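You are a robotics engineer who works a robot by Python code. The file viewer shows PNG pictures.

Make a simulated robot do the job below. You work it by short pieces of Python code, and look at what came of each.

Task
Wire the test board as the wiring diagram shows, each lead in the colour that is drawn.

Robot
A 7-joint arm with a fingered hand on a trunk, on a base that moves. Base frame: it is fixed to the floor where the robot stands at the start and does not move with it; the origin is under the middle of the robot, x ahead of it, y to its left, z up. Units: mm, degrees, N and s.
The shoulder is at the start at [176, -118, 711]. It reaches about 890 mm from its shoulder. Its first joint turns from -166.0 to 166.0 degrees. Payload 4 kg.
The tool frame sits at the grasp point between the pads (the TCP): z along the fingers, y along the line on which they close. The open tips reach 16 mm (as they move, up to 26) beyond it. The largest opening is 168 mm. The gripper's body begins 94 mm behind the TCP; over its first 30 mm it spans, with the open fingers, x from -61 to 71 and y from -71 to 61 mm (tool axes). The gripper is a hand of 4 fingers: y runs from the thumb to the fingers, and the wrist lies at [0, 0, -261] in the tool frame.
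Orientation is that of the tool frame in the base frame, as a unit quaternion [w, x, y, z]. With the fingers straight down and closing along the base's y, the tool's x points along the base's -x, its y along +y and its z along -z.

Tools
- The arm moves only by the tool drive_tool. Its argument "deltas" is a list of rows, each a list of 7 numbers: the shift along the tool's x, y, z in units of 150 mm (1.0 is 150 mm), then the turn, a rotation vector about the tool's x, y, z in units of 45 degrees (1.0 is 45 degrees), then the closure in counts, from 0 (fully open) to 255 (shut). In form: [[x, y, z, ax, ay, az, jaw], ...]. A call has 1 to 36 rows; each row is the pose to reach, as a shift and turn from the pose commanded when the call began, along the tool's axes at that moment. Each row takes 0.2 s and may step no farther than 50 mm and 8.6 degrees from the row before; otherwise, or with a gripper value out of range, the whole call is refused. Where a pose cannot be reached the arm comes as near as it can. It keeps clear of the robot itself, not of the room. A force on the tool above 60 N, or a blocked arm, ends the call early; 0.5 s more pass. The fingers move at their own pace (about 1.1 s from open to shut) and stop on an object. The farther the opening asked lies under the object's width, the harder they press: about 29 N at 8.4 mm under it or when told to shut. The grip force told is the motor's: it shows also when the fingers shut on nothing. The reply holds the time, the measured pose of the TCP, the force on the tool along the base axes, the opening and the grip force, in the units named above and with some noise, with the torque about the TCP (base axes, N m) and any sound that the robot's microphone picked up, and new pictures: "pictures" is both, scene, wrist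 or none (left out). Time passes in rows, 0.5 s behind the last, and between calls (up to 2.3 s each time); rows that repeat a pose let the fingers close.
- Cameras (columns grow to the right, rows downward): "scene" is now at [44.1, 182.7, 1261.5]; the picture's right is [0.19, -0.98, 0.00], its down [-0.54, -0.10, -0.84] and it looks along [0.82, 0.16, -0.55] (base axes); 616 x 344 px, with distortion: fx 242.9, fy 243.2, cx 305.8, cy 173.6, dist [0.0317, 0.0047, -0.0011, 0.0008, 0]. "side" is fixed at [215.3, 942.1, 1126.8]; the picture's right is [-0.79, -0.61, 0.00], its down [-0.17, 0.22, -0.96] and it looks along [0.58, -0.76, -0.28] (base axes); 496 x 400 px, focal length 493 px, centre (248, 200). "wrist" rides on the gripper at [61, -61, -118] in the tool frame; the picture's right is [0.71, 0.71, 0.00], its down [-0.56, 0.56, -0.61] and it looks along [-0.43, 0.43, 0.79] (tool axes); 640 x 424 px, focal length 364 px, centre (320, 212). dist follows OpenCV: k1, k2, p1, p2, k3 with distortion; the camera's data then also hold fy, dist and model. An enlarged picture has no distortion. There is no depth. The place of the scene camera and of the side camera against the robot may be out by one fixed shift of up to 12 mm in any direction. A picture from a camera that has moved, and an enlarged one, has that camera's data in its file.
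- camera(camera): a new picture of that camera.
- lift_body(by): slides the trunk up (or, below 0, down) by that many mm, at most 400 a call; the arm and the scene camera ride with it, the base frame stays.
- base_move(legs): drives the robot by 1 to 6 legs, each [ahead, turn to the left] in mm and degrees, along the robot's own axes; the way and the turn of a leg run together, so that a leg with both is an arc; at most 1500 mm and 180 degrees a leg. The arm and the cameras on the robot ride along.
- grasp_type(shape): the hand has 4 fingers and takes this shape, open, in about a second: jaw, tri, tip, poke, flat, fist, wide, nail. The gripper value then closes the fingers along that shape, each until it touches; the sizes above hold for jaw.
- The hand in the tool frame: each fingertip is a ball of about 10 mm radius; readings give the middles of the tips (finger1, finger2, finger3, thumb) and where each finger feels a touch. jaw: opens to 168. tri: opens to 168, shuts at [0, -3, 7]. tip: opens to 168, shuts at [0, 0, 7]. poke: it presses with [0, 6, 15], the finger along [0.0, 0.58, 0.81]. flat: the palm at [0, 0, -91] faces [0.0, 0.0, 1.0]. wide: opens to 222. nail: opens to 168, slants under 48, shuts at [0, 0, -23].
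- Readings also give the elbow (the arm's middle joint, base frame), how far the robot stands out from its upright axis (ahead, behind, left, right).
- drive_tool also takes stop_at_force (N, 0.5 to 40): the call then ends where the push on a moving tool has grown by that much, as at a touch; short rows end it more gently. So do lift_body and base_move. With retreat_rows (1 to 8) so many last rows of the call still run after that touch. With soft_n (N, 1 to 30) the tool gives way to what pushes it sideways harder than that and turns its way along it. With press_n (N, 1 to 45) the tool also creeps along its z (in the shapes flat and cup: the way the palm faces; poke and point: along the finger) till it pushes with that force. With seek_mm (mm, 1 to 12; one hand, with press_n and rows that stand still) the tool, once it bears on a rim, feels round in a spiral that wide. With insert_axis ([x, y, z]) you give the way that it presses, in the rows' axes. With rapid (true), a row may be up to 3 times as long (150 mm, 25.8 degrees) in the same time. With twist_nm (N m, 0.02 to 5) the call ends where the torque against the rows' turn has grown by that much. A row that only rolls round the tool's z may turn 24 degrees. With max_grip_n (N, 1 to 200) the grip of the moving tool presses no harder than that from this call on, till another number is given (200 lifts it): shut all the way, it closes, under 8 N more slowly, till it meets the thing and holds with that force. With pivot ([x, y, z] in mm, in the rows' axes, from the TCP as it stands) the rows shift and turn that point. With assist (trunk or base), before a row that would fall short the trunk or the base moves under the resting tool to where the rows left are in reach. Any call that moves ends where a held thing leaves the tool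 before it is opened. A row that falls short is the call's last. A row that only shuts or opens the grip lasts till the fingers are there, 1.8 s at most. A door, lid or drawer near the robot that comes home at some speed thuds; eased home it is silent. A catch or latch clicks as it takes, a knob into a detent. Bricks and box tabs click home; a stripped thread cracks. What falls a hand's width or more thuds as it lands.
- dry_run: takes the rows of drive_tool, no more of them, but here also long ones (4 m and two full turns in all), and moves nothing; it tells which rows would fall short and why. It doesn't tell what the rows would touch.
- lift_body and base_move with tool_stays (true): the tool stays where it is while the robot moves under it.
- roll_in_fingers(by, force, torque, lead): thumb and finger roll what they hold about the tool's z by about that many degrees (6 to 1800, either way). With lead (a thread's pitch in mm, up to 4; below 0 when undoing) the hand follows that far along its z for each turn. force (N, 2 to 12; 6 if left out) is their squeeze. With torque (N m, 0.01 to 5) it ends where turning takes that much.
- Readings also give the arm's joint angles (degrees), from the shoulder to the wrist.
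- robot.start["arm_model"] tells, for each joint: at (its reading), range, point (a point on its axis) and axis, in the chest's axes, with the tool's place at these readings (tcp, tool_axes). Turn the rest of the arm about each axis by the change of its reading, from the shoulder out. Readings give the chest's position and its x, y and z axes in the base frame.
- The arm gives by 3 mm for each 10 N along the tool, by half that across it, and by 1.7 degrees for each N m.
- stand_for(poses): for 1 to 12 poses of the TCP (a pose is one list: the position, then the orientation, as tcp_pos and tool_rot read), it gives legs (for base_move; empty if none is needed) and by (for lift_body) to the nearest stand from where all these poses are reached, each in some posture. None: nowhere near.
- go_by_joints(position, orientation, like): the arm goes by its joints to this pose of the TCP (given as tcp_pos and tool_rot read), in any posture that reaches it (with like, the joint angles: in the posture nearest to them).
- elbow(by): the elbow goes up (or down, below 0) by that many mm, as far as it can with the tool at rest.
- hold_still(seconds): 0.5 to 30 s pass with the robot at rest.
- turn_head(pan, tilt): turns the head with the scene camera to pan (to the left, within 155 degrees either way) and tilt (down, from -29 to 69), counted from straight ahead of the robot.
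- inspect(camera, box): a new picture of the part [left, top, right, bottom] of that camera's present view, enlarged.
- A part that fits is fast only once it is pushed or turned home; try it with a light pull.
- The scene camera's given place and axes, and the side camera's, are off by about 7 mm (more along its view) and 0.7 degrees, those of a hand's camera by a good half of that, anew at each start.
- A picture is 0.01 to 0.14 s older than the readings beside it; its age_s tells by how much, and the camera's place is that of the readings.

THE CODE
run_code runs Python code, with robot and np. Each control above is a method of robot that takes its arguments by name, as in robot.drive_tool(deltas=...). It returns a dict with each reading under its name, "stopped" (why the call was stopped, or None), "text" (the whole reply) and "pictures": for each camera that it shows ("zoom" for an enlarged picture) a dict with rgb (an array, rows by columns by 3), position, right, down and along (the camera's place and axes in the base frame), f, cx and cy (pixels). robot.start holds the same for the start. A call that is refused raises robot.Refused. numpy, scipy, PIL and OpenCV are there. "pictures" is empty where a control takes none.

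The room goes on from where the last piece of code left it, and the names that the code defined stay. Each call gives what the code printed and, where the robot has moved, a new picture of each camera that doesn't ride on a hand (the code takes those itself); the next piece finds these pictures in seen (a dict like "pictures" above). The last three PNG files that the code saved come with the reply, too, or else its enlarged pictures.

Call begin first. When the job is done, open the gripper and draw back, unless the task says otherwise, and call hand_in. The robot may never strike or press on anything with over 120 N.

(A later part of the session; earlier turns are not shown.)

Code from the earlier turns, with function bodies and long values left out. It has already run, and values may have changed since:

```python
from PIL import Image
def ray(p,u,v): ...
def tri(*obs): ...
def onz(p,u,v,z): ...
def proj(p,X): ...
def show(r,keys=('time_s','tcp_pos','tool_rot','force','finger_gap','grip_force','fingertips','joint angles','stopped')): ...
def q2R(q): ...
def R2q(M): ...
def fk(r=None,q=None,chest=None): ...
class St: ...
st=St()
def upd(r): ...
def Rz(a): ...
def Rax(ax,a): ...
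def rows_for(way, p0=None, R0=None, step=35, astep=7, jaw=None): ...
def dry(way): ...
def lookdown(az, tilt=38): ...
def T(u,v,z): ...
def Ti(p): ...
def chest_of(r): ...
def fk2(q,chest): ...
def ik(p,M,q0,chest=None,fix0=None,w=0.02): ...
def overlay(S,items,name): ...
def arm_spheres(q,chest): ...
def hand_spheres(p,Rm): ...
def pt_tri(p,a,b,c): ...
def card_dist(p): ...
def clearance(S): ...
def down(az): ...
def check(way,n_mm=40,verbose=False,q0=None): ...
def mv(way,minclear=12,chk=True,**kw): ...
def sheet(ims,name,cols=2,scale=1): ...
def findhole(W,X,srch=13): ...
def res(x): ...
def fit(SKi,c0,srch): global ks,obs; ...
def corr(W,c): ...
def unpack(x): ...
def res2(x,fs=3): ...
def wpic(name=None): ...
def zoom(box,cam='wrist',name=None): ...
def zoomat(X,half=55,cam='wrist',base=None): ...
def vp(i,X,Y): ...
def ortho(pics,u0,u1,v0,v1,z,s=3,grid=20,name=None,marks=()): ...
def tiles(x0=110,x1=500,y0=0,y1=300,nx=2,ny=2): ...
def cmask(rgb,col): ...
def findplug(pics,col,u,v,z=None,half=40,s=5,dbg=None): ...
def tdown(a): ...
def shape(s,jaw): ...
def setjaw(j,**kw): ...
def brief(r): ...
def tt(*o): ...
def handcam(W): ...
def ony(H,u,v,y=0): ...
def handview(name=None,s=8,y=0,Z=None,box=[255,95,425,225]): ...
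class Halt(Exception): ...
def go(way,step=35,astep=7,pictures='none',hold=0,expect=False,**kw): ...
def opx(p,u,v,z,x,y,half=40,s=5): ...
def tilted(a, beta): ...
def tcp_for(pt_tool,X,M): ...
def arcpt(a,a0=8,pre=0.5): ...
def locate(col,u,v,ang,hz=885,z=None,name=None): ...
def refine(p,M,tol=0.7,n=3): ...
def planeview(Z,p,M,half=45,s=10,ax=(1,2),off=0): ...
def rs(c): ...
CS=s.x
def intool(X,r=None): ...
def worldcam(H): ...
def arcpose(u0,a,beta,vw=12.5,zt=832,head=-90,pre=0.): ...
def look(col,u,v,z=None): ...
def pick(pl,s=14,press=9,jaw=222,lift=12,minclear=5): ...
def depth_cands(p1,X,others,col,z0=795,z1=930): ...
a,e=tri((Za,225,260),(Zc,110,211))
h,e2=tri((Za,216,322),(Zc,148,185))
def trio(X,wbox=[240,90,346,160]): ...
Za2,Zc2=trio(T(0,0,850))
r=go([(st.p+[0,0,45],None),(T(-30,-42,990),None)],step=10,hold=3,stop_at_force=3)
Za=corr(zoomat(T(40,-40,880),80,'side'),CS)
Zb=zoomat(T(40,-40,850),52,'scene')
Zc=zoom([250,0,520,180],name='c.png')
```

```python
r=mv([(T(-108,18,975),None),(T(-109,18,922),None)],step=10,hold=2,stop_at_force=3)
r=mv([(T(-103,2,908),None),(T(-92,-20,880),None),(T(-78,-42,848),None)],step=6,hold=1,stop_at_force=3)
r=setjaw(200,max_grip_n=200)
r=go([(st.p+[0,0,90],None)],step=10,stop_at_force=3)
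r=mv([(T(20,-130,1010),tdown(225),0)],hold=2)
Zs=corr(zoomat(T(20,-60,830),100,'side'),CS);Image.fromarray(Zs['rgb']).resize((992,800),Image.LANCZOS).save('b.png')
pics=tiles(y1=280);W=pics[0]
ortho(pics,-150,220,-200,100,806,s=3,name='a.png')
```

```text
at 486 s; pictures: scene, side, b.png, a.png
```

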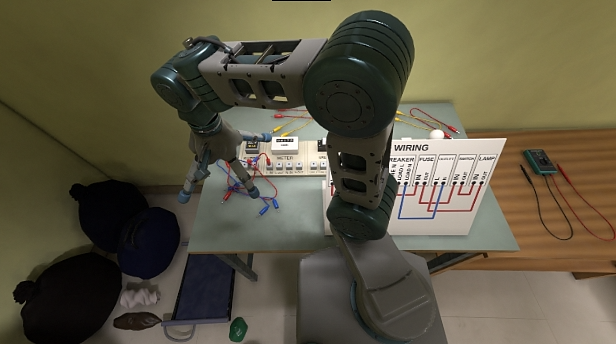

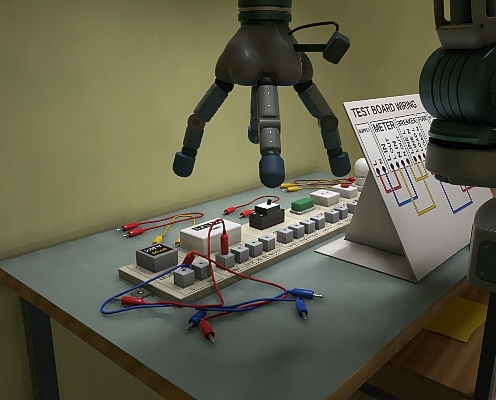

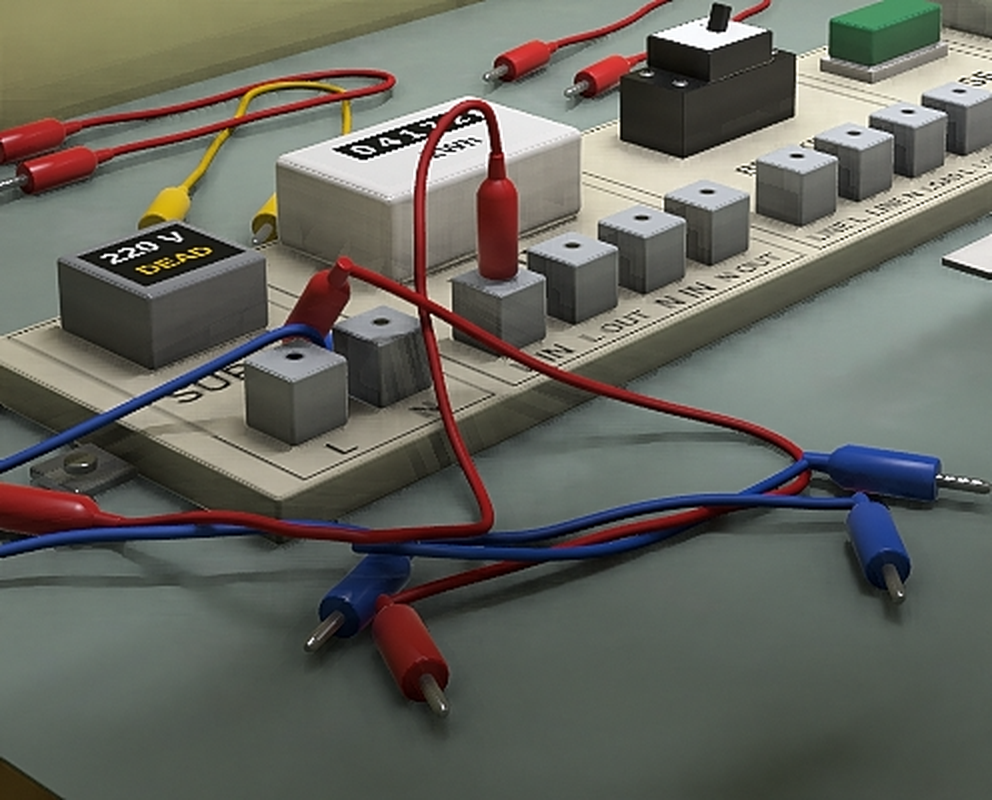

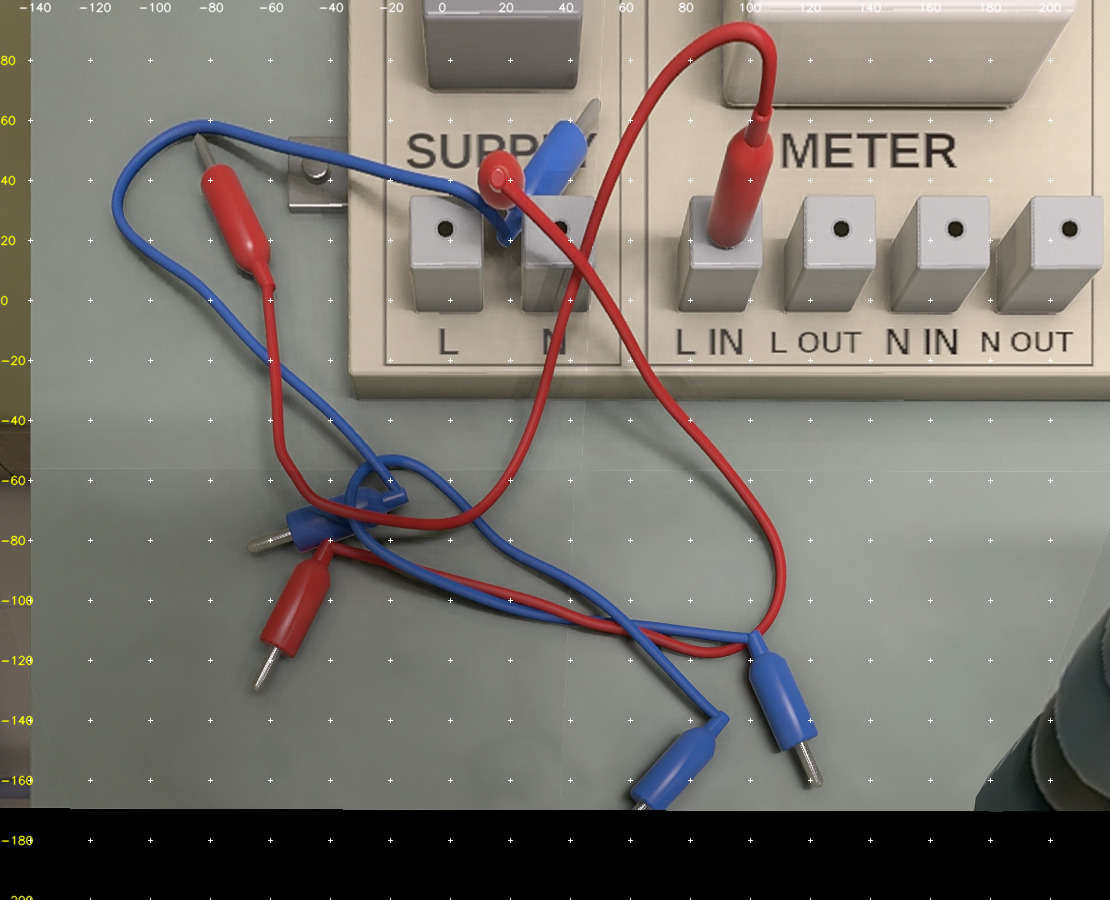

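```python
r=mv([(T(17,20,960),tdown(150),100),(T(17,25,935),tdown(90),100)],hold=2)
Wa=wpic();Za=zoomat(T(17,25,835),65,base=Wa);Zs=corr(zoomat(T(17,25,838),42,'side'),CS)
sheet([Za,Zs],'a.png')
```

```text
at 490 s; pictures: scene, side, a.png
```

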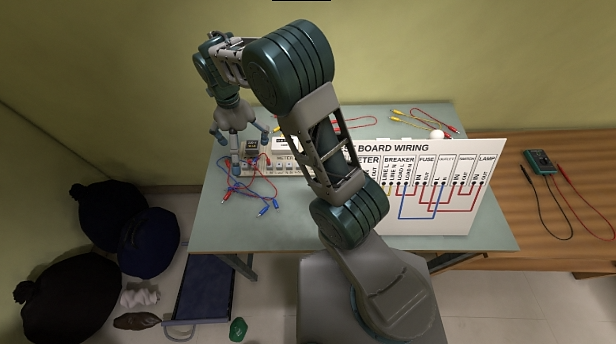

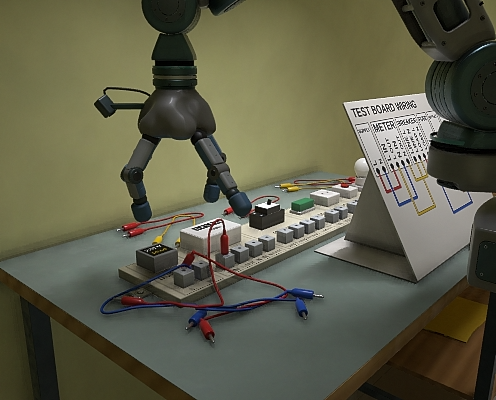

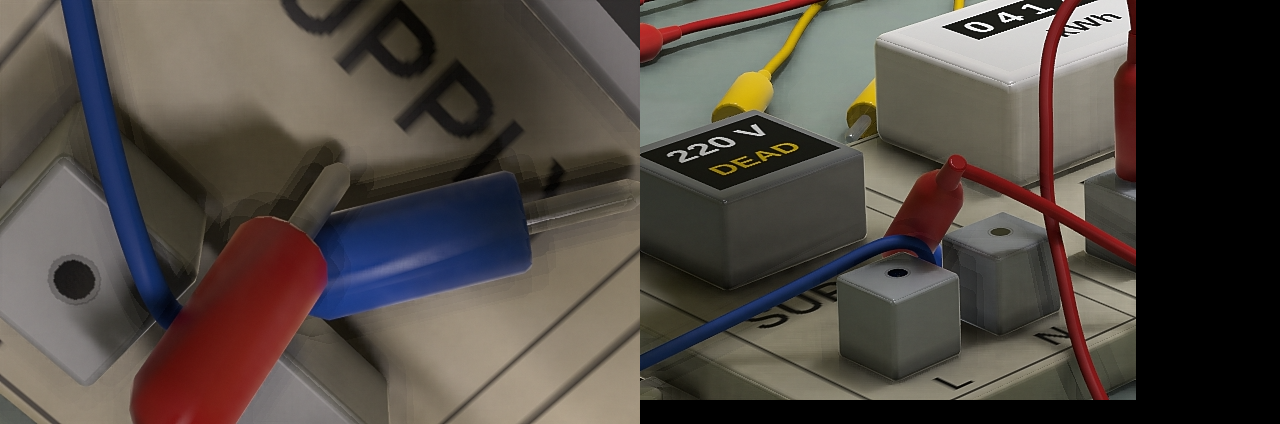

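```python
a=Ti(onz(Za,337,174,814));c_=proj(W,T(16,41,806));b,e=tt((W,*c_),(Zs,318,162));print(a,b,e,np.linalg.norm(a-b))
d=(a-b)/np.linalg.norm(a-b);print(np.degrees(np.arctan2(d[1],d[0])),np.degrees(np.arcsin(-d[2])))
for s_ in (28,32,36): print(s_,a-d*s_,proj(Za,T(*(a-d*s_))))
```

```text
[ 20.4  24.4 814. ] [ 16.4  -5.2 863.6] [0.2, 0.2] 57.94150233076461
82.27108161203749 58.921481124979174
28 [ 18.5  10.1 838. ] [244.8 312.4]
32 [ 18.2   8.  841.4] [230.7 333.6]
36 [ 17.9   6.  844.8] [216.4 355.1]
at 490 s; pictures: none, as the robot has not moved
```

```python
M=tdown(82.3);Pw=T(17.6,4.3,848);p=tcp_for([0,0,6.5],Pw,M)
r=mv([(p+[0,0,60],M,222),(p+[0,0,22],M)],hold=1,max_grip_n=200);refine(p+[0,0,22],M,0.8,2)
r=go([(p-[0,0,3],M)],step=3,stop_at_force=3,expect=True);brief(r)
H,im0=handview()
r=setjaw(255,max_grip_n=5,press_n=4,n=8);brief(r)
H,im=handview();Zs=corr(zoomat(Pw,42,'side'),CS);sheet([im0,im,Zs],'b.png',cols=3)
```

```text
t 495.2 tcp [ 17.3   5.  855.3] F [0.3, 0.2, 1.9] gap 21.9 grip 0.1 tips [0.1, 21.1, 6.7] [-0.2, -20.2, 6.2] touch None 
t 497.5 tcp [ 17.4   4.  857.1] F [0.14, -0.02, 3.76] gap 4.6 grip 4.5 tips [-0.3, 15.1, 7.6] [0.1, -12.4, 6.9] touch [None, [-0.2, 10.7, 10.9], None, [1.4, -4.8, 5.1]]
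at 498 s; pictures: scene, side, b.png
```

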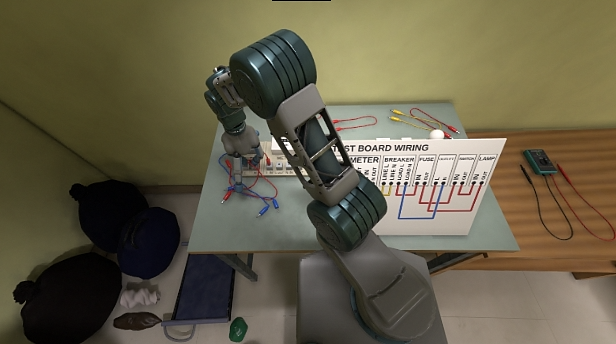

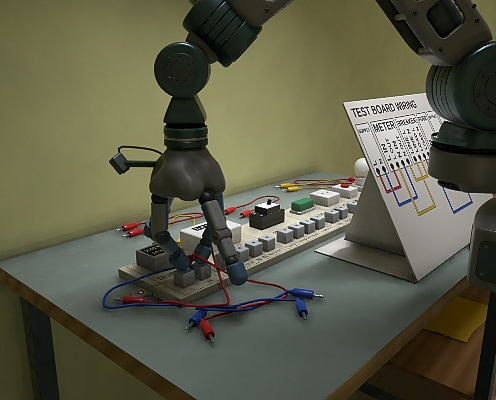

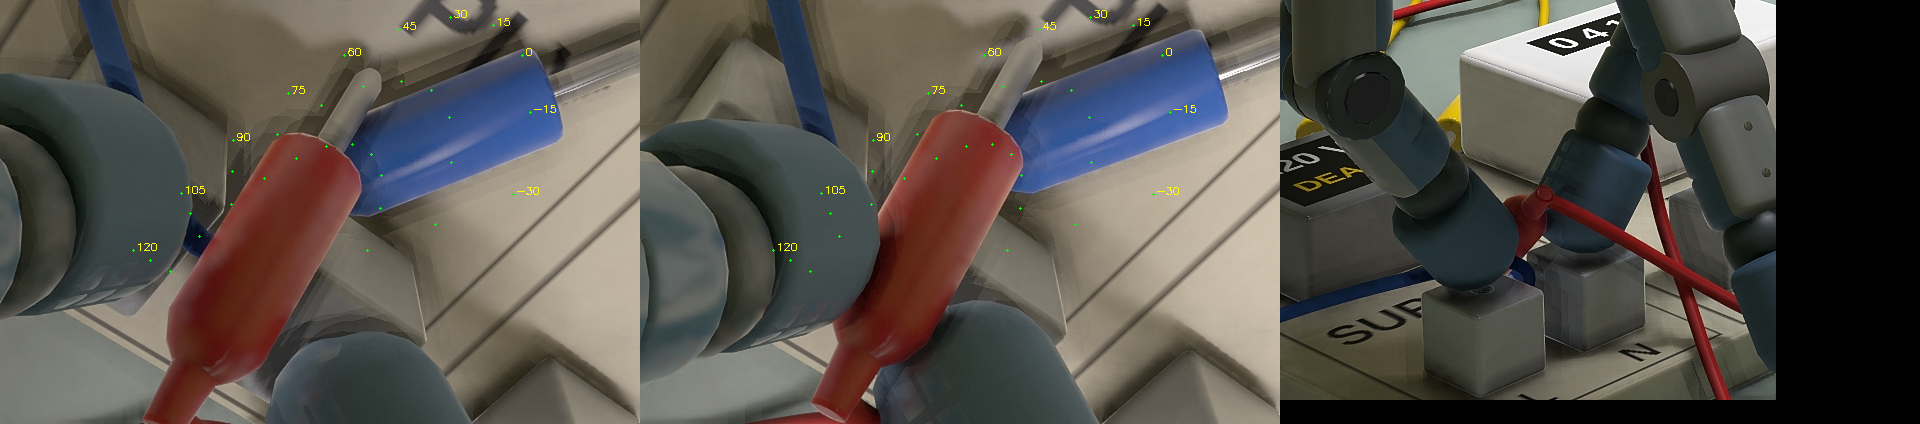

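```python
r=go([(st.p+[0,0,32],None)],step=6,hold=1);brief(r)
r=setjaw(255,max_grip_n=10,n=4);brief(r)
H,im=handview();Zs=corr(zoomat(st.p-[0,0,20],42,'side'),CS);sheet([im,Zs],'b.png',cols=2)
```

```text
t 499.2 tcp [ 17.    4.8 885.9] F [-0.5, 0.2, -0.5] gap 3.5 grip 3.0 tips [-0.3, 15.1, 7.6] [0.1, -12.4, 6.9] touch [None, [-0.4, 8.1, 8.3], None, [2.0, -4.2, 6.8]] 
t 500.5 tcp [ 17.3   4.7 885.9] F [0.04, -0.26, -0.34] gap 3.1 grip 4.2 tips [-0.3, 15.1, 7.6] [0.1, -12.4, 6.9] touch [None, [-0.2, 8.0, 7.9], None, [1.5, -4.0, 5.6]]
at 500 s; pictures: scene, side, b.png
```

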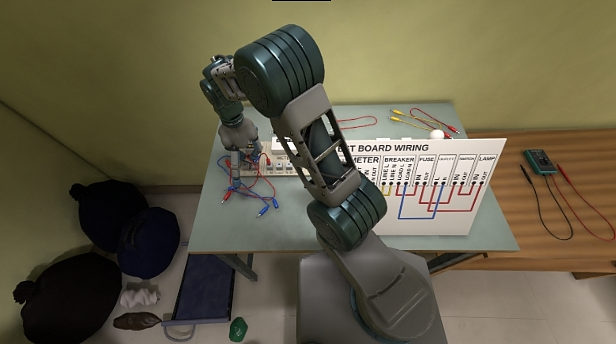

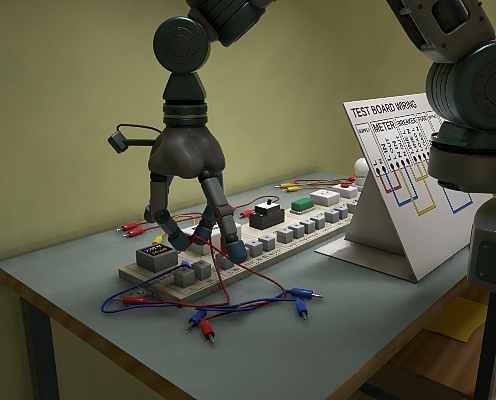

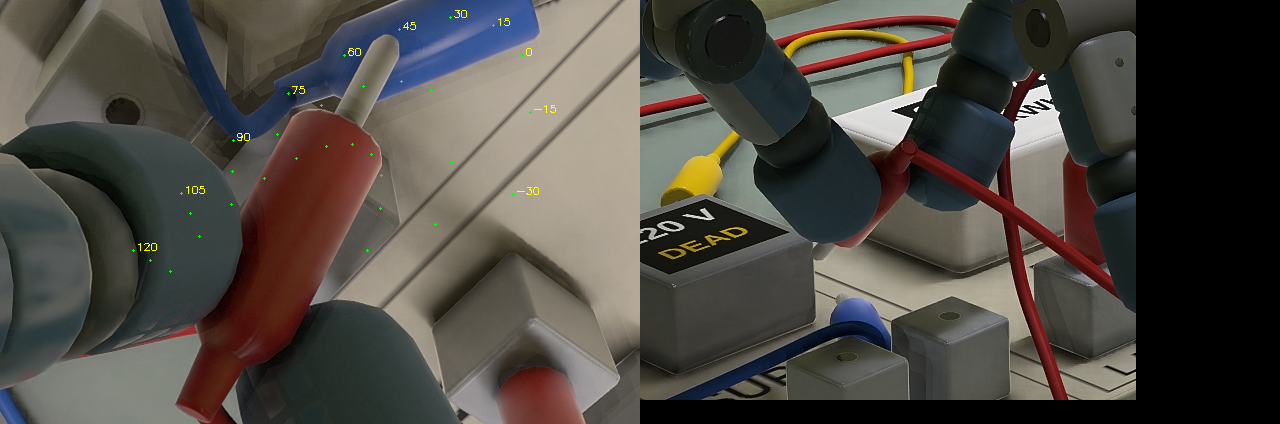

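```python
Hw=worldcam(H)
b,e=tri((Hw,195,408),(Zs,268,148));print(intool(b),e)
a,e=tri((Hw,386,47),(Zs,181,255));print(intool(a),e)
a=intool(a);b=intool(b);d=(a-b)/np.linalg.norm(a-b);print(np.linalg.norm(a-b),np.degrees(np.arctan2(d[2],d[0])),'P offs',np.cross(d,np.array([0,1.3,6.5])-b),(np.array([0,1.3,6.5])-a)@d)
```

```text
[-8.2  2.7 -1.9] [0.2, 0.2]
[29.4 -0.2 37. ] [0.6, 0.6]
54.18953965193023 45.925950815271825 P offs [ 0.6  0.1 -0.5] -42.398007409734134
at 500 s; pictures: none, as the robot has not moved
```

```python
M=st.R.copy();p=tcp_for(a,T(0.6,-0.2,844),M)
r=go([(p+[0,0,8],M),(p,M)],step=8,hold=1);refine(p,M,0.7,2)
r=go([(st.p-[0,0,5.5],M)],step=1.5,stop_at_force=2,expect=True);brief(r)
H,im0=handview()
r=go([(st.p+M@d*12,M)],step=1.5,stop_at_force=15,expect=True,hold=1);brief(r)
H,im=handview();Zs=corr(zoomat(st.p-[0,0,20],42,'side'),CS);sheet([im0,im,Zs],'b.png',cols=3)
```

```text
t 504.3 tcp [ -1.5 -31.  875.6] F [-0.5, 0.2, -0.1] gap 3.1 grip 4.6 tips [-0.3, 15.1, 7.6] [0.1, -12.4, 6.9] touch [None, [0.7, 8.0, 8.0], None, [1.6, -4.9, 6.6]] 
t 507.0 tcp [ -2.2 -27.1 872.3] F [-3.3, 0.1, 4.4] gap 3.8 grip 10.3 tips [-0.3, 15.1, 7.6] [0.5, -10.1, 6.4] touch [None, [0.4, 8.8, 7.4], None, [0.9, -4.5, 6.0]]
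at 507 s; pictures: scene, side, b.png
```

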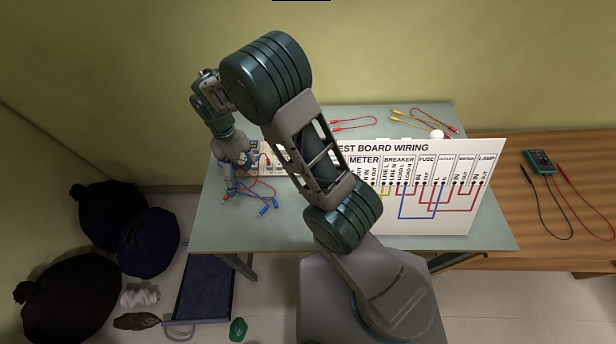

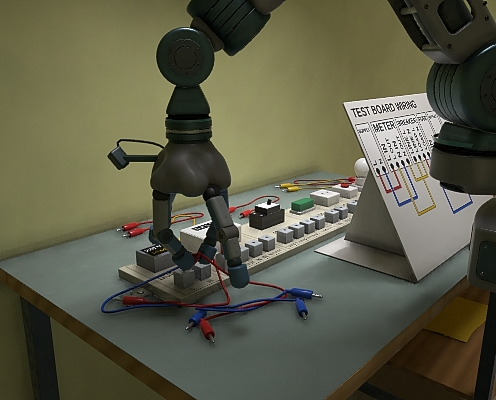

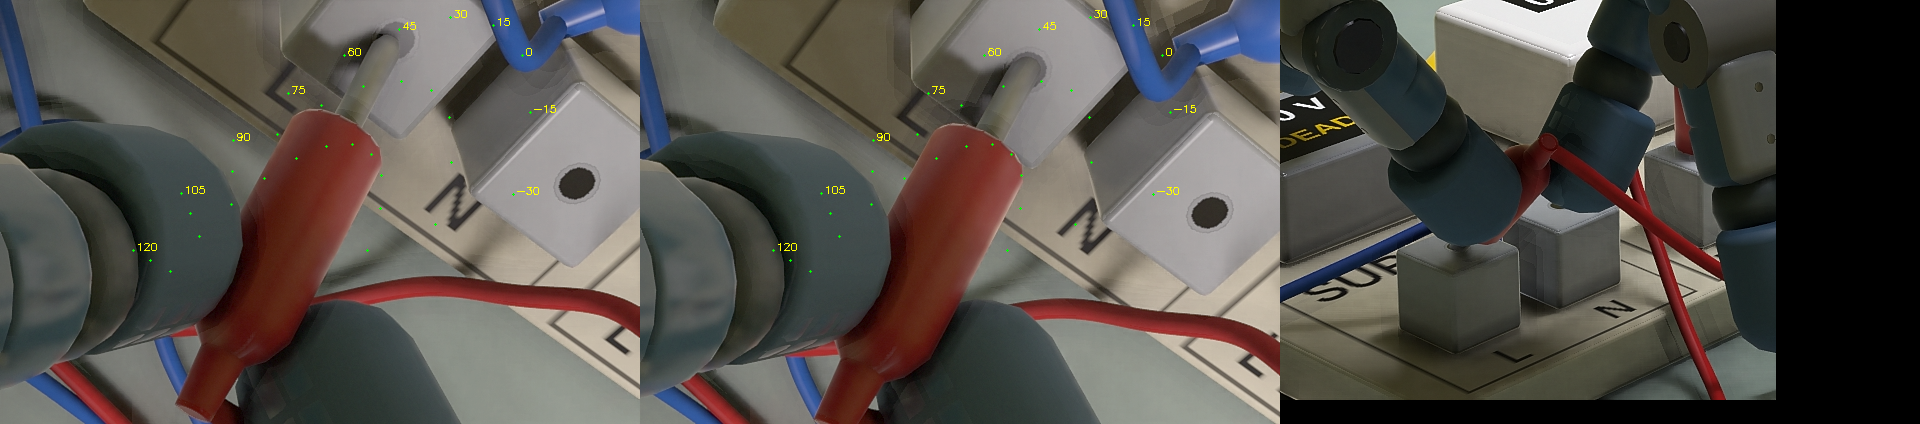

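```python
r=setjaw(255,max_grip_n=3,n=5);brief(r)
H,im0=handview()
r=go([(st.p+M@d*4,M)],step=1.,stop_at_force=15,expect=True,hold=3);brief(r)
H,im=handview();sheet([im0,im],'b.png',cols=2)
```

```text
t 508.4 tcp [ -2.5 -27.2 872.3] F [-3.77, 0.49, 4.13] gap 3.7 grip 3.6 tips [0.3, 15.4, 8.0] [0.2, -11.3, 6.9] touch [None, [0.0, 7.8, 7.5], None, [0.8, -4.5, 6.2]] 
t 510.1 tcp [ -3.7 -26.6 870.2] F [-4.47, 0.93, 4.87] gap 3.8 grip 3.0 tips [0.1, 14.9, 7.9] [0.2, -11.3, 6.9] touch [None, [0.8, 7.8, 7.1], None, [1.1, -4.4, 5.9]]
at 510 s; pictures: scene, side, b.png
```

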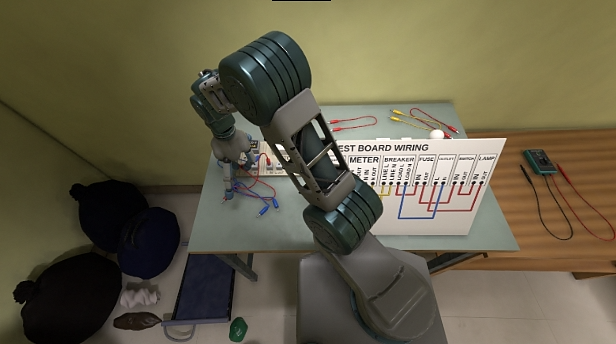

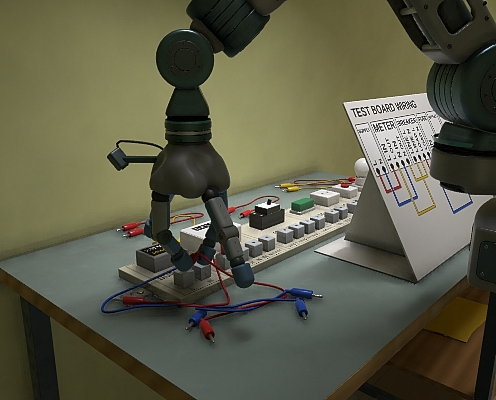

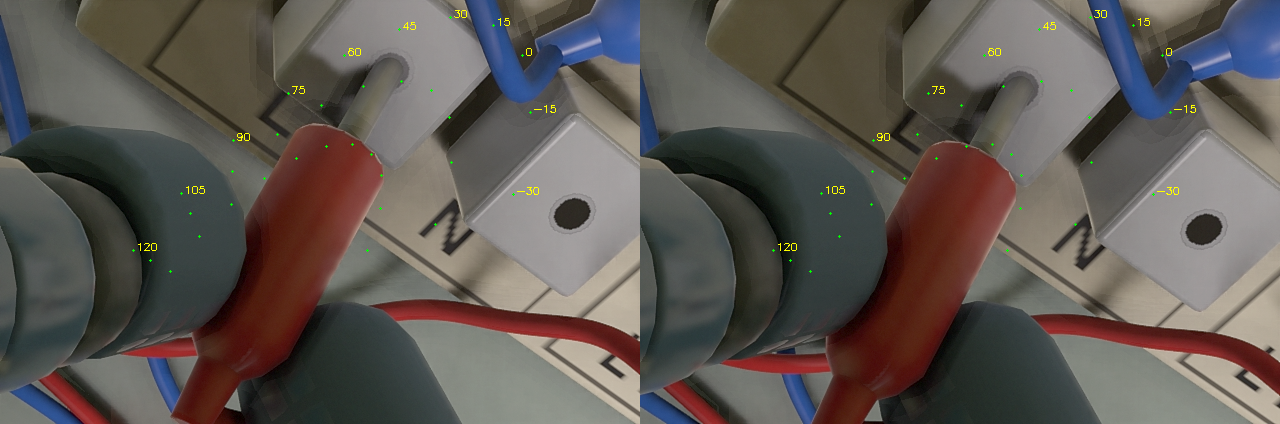

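```python
r=go([(st.p+M@d*2.5,M)],step=1.,stop_at_force=15,expect=True,hold=2);brief(r)
r=go([(st.p-M@d*3,M)],step=1.5,hold=1);brief(r)
r=setjaw(255,max_grip_n=6,n=3)
Pp=np.array([0.5,1.3,6.5]);Pw=st.p+st.R@Pp;tipW=T(0.6,-0.2,837.5);vec=Ti(Pw)-Ti(tipW);L=np.linalg.norm(vec);a0=np.degrees(np.arcsin(vec[2]/L));print(vec,L,a0)
hv=-vec[:2]/np.linalg.norm(vec[:2])
def holearc(a,M,L,tipW,hv): 
    t=Ti(tipW);return tcp_for(Pp,T(t[0]-hv[0]*L*np.cos(np.radians(a)),t[1]-hv[1]*L*np.cos(np.radians(a)),t[2]+L*np.sin(np.radians(a))),M),M
r=go([holearc(x,M,L-0.7,tipW,hv) for x in np.arange(a0,70,3.)],hold=1);brief(r)
H,im0=handview()
r=go([holearc(x,M,L-1.2,tipW,hv) for x in np.arange(70,92.1,3.)],hold=1);brief(r)
H,im=handview();Zs=corr(zoomat(st.p-[0,0,20],42,'side'),CS);sheet([im0,im,Zs],'b.png',cols=3)
```

```text
t 511.6 tcp [ -3.7 -21.9 867.7] F [-2.39, 0.58, 2.81] gap 3.7 grip 2.7 tips [0.0, 14.1, 7.5] [0.0, -10.4, 7.4] touch [None, [3.6, 7.2, 5.6], None, [1.5, -2.5, 4.1]] 
t 512.5 tcp [ -2.8 -23.6 868.7] F [0.2, 0.3, 0.0] gap 3.5 grip 2.8 tips [0.0, 14.1, 7.5] [-0.5, -11.1, 7.4] touch [None, [2.3, 7.6, 5.2], None, [2.2, -2.7, 5.5]] 
[ -2.1 -23.3  24.7] 33.988143352154495 46.6141737259885
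t 515.1 tcp [ -3.8 -13.3 874. ] F [-0.4, 0.4, -0.1] gap 3.3 grip 2.8 tips [-0.3, 11.9, 7.0] [-0.1, -10.0, 6.4] touch [None, [3.8, 6.2, 6.7], None, [4.0, -3.9, 5.5]] 
t 517.2 tcp [  0.3  -6.9 876. ] F [-0.5, -0.1, -1.2] gap 0.0 grip 0.3 tips [0.3, 8.5, 7.9] [0.0, -6.9, 8.2] touch None 
Traceback (most recent call last):
  File "code94", line 11, in <module>
    r=go([holearc(x,M,L-1.2,tipW,hv) for x in np.arange(70,92.1,3.)],hold=1);brief(r)
  File "code34", line 9, in go
    if not(expect and 'as much as was asked' in r['stopped']): brief(r);raise Halt(r['stopped'])
                                                                        ^^^^^^^^^^^^^^^^^^^^^^^^
Halt: stopped in row 6: the held thing left the tool; the commanded pose is now the measured one
at 517 s; pictures: scene, side, 590_zoom.png
```

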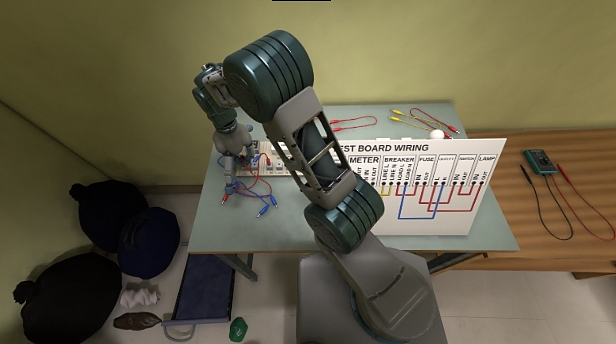

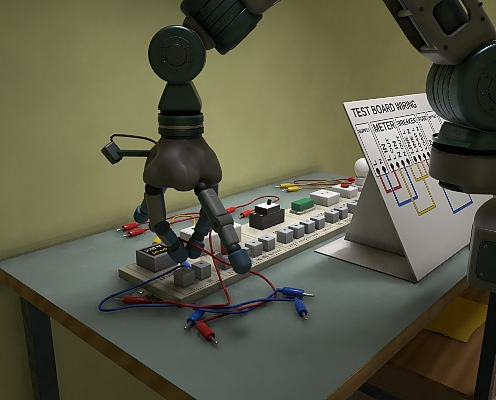

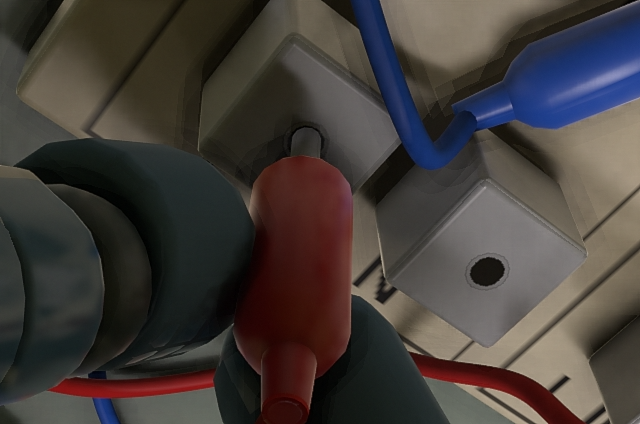

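```python
r=go([(st.p+[0,0,70],None,200)],step=10,stop_at_force=3)
def survey_left(name='a.png',side='b.png'):
    global pics,W,Zs
    r=mv([(T(20,-130,1010),tdown(225),0)],hold=2)
    Zs=corr(zoomat(T(20,-60,830),100,'side'),CS);Image.fromarray(Zs['rgb']).resize((868,700),Image.LANCZOS).save(side)
    pics=tiles(y1=280);W=pics[0]
    ortho(pics,-150,220,-200,100,806,s=3,name=name)
r=mv([(T(0,-40,980),tdown(170))]);survey_left()
```

```text
at 528 s; pictures: scene, side, b.png, a.png
```

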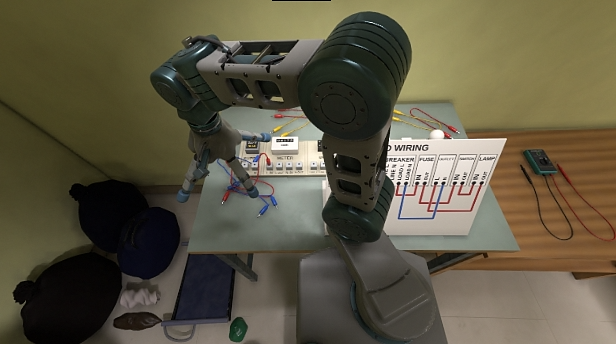

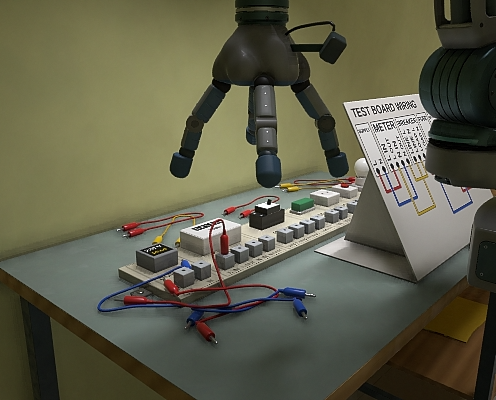

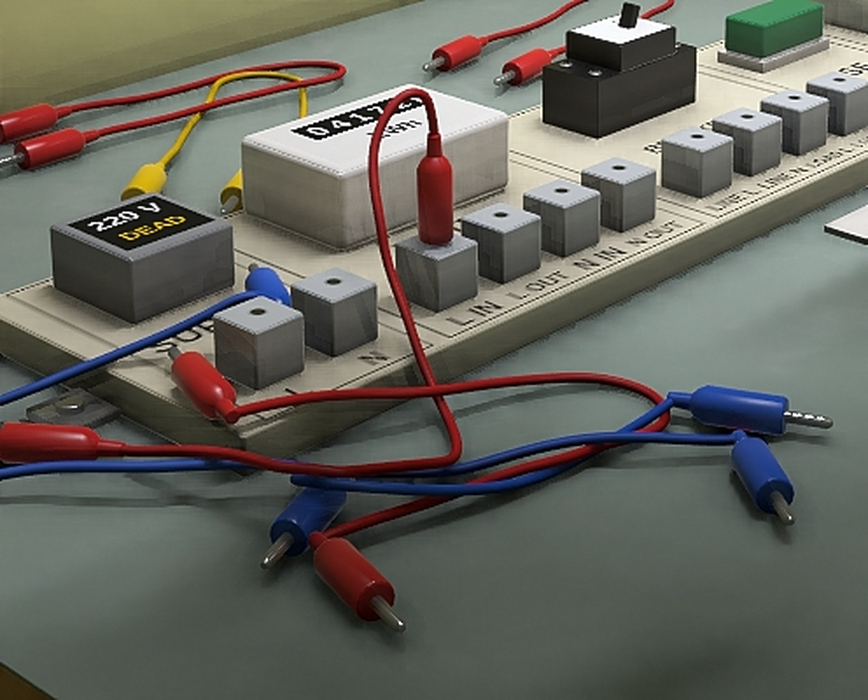

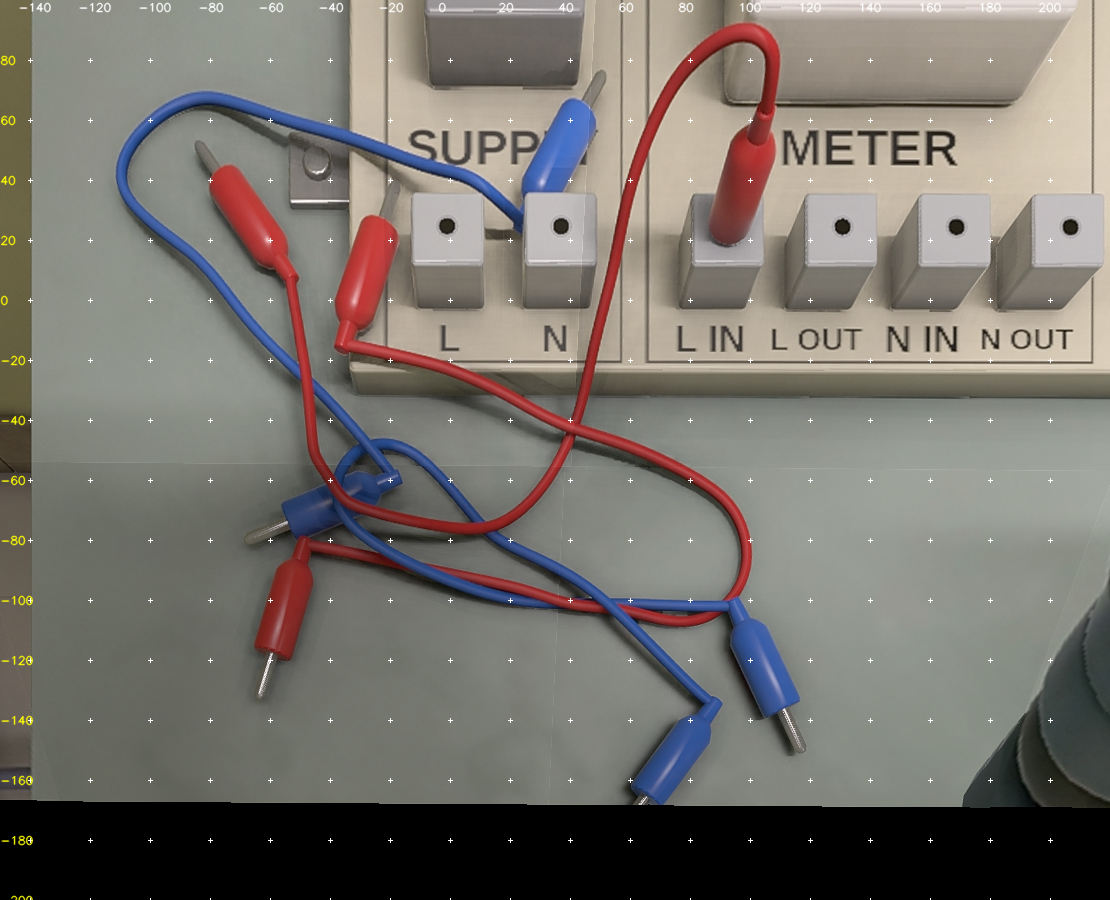

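```python
for u,v in [(-15,-19),(0,-23),(15,-30),(30,-38),(55,-48),(70,-54),(85,-63),(97,-78)]: print((u,v),depth_cands(W,T(u,v,806),[Zs],'r',800,850))
for u,v in [(-20,-47),(-5,-57),(-35,-60),(-60,-10),(-90,20),(-108,45),(-80,67),(-40,57),(-10,45)]: print('b',(u,v),depth_cands(W,T(u,v,806),[Zs],'b',798,850))
```

```text
(-15, -19) [[-13.7, -26.9, 819.2]]
(0, -23) [[0.5, -29.3, 816.8]]
(15, -30) [[15.0, -34.8, 814.5], [15.0, -54.0, 848.5]]
(30, -38) [[29.7, -41.0, 811.5], [29.1, -48.3, 825.0]]
(55, -48) [[54.8, -48.9, 807.8]]
(70, -54) [[70.0, -54.0, 806.0]]
(85, -63) [[85.3, -62.3, 804.5]]
(97, -78) [[97.9, -76.6, 802.5]]
b (-20, -47) [[-20.6, -44.3, 800.8]]
b (-5, -57) []
b (-35, -60) [[-35.4, -58.7, 803.2], [-34.4, -61.8, 809.8], [-34.0, -62.9, 812.2]]
b (-60, -10) [[-59.3, -11.9, 809.0]]
b (-90, 20) [[-89.1, 18.0, 808.8], [-76.1, -10.2, 847.8]]
b (-108, 45) []
b (-80, 67) []
b (-40, 57) [[-38.6, 50.3, 814.0]]
b (-10, 45) [[-8.3, 27.5, 827.8]]
at 528 s; pictures: none, as the robot has not moved
```

```python
r=mv([(T(-55,-102,950),tdown(257),150),(T(-55,-102,885),None)],hold=2)
pl=look('r',-55,-102)
r=pick(pl)
r=setjaw(255,max_grip_n=10,n=3);brief(r)
def seat(n=5):
    C_=[];Tp=[]
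    for i in range(n):
        r=upd(robot.hold_still(seconds=0.5));t=r.get('touch')
        if not t or t[1] is None or t[3] is None: print('no touch',t);return None
        C_.append((np.array(t[1])+t[3])/2);Tp.append((np.array(r['fingertips'][1])+r['fingertips'][3])/2)
    c=np.mean(C_,0);tp=np.mean(Tp,0);print('contact',c,'tips',tp,'rel',c-tp,'grip',r['grip_force'],'F',r['mean force']);return c,tp
seat()
H,im=handview();sheet([pl['im'],im],'b.png')
```

```text
F [ -58.7 -119.2] ang -106.4 w 13.4
t 535.3 tcp [ -54.2 -105.8  818. ] F [0.79, -0.36, 5.86] gap 20.9 grip 0.1 tips [-0.1, 19.7, 6.8] [0.0, -19.7, 6.8] touch [None, [3.6, 21.5, 18.1], [-119.4, 0.5, -9.1], [3.2, -20.2, 18.7]] 
t 538.5 tcp [ -54.6 -104.9  830.2] F [0.8, -0.3, 2.6] gap 6.9 grip 4.8 tips [0.7, 13.3, 7.6] [1.0, -12.8, 5.9] touch [None, [-0.3, 6.4, 10.1], [-106.1, -0.3, 4.8], [0.2, -6.2, 9.6]] 
t 539.5 tcp [ -53.5 -106.4  828.7] F [0.68, -0.34, 1.38] gap 6.9 grip 4.9 tips [0.7, 13.3, 7.6] [1.0, -12.8, 5.9] touch [None, [0.1, 5.4, 10.1], [-108.6, 0.1, 3.4], [-0.2, -6.0, 8.7]] 
contact [-0.  -0.1  9.3] tips [0.7 0.3 6.2] rel [-0.7 -0.4  3.1] grip 5.1 F [0.21, -0.03, 0.11]
at 542 s; pictures: scene, side, b.png
```

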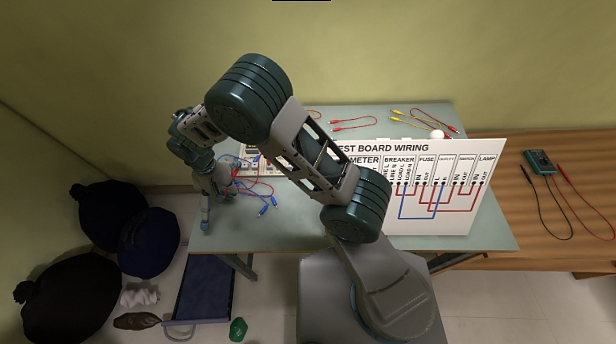

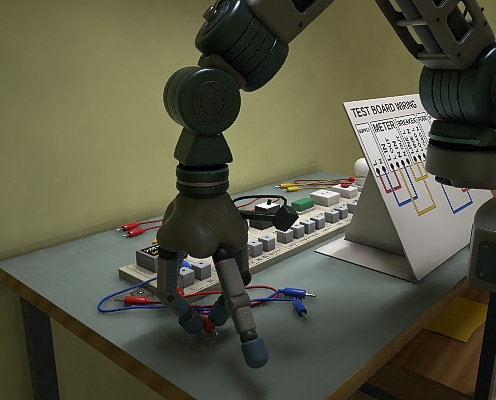

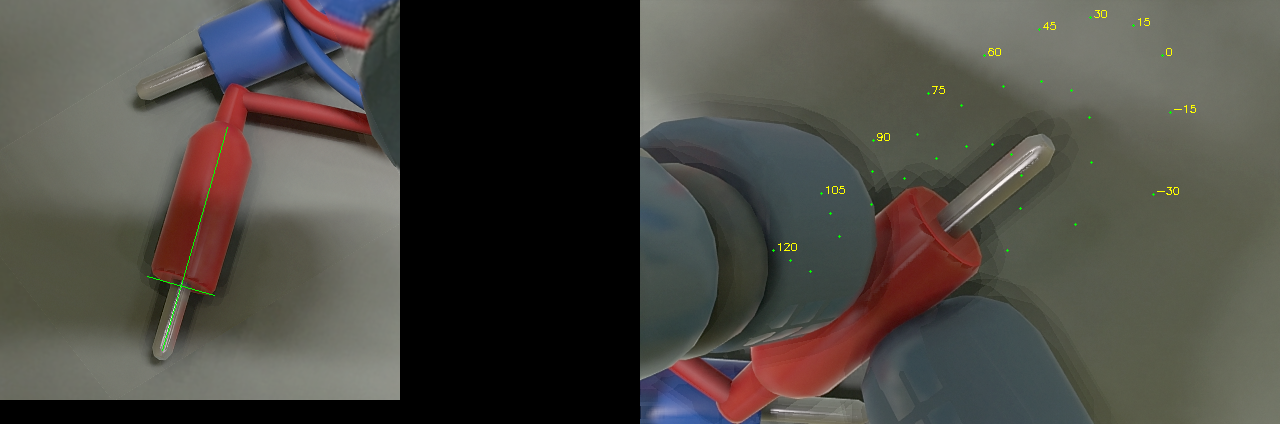

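```python
def guarded(way,lim=1.6,step=10,tries=4,**kw):
    # move with a light force stop; go on if the stop was only noise
    if way and kw.pop('chk',True):
        c=check(way)
        if c['clear'][0]<kw.pop('minclear',10) or c['err']>3: raise RuntimeError(str(c))
    kw.pop('minclear',None)
    for w in way:
        for t in range(tries):
            n=len(rows_for([w],step=step)[0]);r=go([w],step=step if n<=36 else step*n/34,stop_at_force=lim,expect=True,**kw)
            if not r['stopped']: break
            r=upd(robot.hold_still(seconds=0.8));f=np.linalg.norm(r['mean force'])
            if f>0.75: brief(r);raise Halt('real force %.1f'%f)
    return st.r
def sidepic(X,half): return corr(zoomat(X,half,'side'),CS)
r=guarded([(T(-45,-110,880),tdown(240)),(T(-10,-110,950),tdown(195))]);brief(r);A=sidepic(T(20,-80,860),130)
r=guarded([(T(20,-105,1050),tilted(140,-15))]);brief(r);B=sidepic(T(20,-80,900),160)
sheet([A,B],'b.png',scale=1.4)
```

```text
t 544.4 tcp [ -53.9 -107.4  835.5] F [0.32, 0.73, 0.37] gap 7.6 grip 5.5 tips [0.1, 13.5, 5.9] [1.0, -12.8, 5.9] touch [None, [-0.5, 6.1, 10.1], [-115.7, -8.6, -1.3], [0.2, -6.0, 8.9]] 
Traceback (most recent call last):
  File "code98", line 16, in <module>
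    r=guarded([(T(-45,-110,880),tdown(240)),(T(-10,-110,950),tdown(195))]);brief(r);A=sidepic(T(20,-80,860),130)
  File "code98", line 13, in guarded
    if f>0.75: brief(r);raise Halt('real force %.1f'%f)
                        ^^^^^^^^^^^^^^^^^^^^^^^^^^^^^^^
Halt: real force 0.9
at 544 s; pictures: scene, side
```

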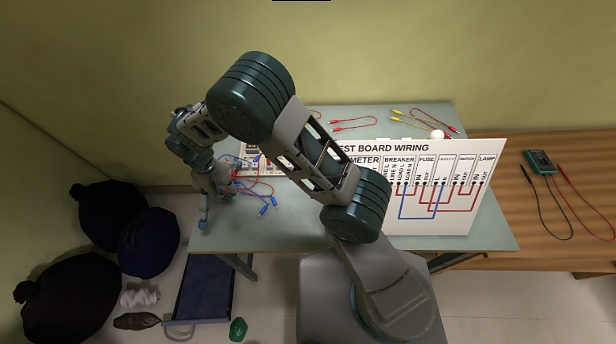

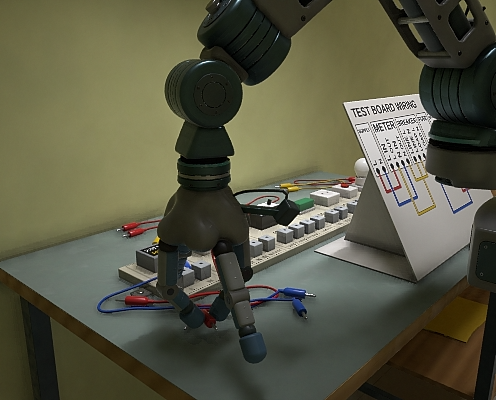

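```python
r=go([(T(-56,-107,838),tdown(254))],hold=0)
r=guarded([(T(-56,-107,875),tdown(254)),(T(-40,-112,905),tdown(235)),(T(-10,-112,960),tdown(195))]);brief(r);A=sidepic(T(20,-80,860),130)
r=guarded([(T(20,-105,1050),tilted(140,-15))]);brief(r);B=sidepic(T(20,-80,900),160)
sheet([A,B],'b.png',scale=1.4)
```

```text
t 552.3 tcp [ -10.5 -113.2  960.8] F [-0.6, 0.8, -0.3] gap 7.6 grip 4.9 tips [0.1, 13.5, 5.9] [1.0, -12.8, 5.9] touch [None, [0.1, 6.5, 9.5], None, [-0.3, -6.4, 10.0]] 
t 553.6 tcp [  -7.6 -111.3  970.5] F [0.1, 1.4, 0.6] gap 0.2 grip 7.8 tips [-0.5, 8.9, 6.4] [-0.4, -8.1, 7.3] touch None 
Traceback (most recent call last):
  File "code99", line 4, in <module>
    r=guarded([(T(20,-105,1050),tilted(140,-15))]);brief(r);B=sidepic(T(20,-80,900),160)
  File "code98", line 10, in guarded
    n=len(rows_for([w],step=step)[0]);r=go([w],step=step if n<=36 else step*n/34,stop_at_force=lim,expect=True,**kw)
                                        ~~^^^^^^^^^^^^^^^^^^^^^^^^^^^^^^^^^^^^^^^^^^^^^^^^^^^^^^^^^^^^^^^^^^^^^^^^^^
  File "code34", line 9, in go
    if not(expect and 'as much as was asked' in r['stopped']): brief(r);raise Halt(r['stopped'])
                                                                        ^^^^^^^^^^^^^^^^^^^^^^^^
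Halt: stopped in row 2: the held thing left the tool; the commanded pose is now the measured one
at 554 s; pictures: scene, side, 630_zoom.png
```

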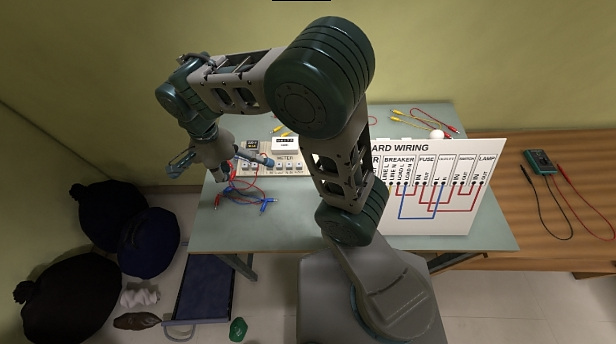

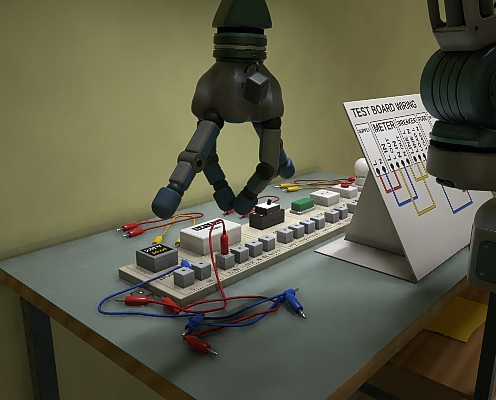

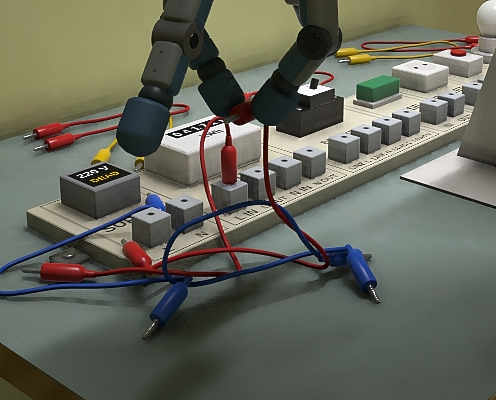

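```python
survey_left()
```

```text
at 556 s; pictures: scene, side, b.png, a.png
```

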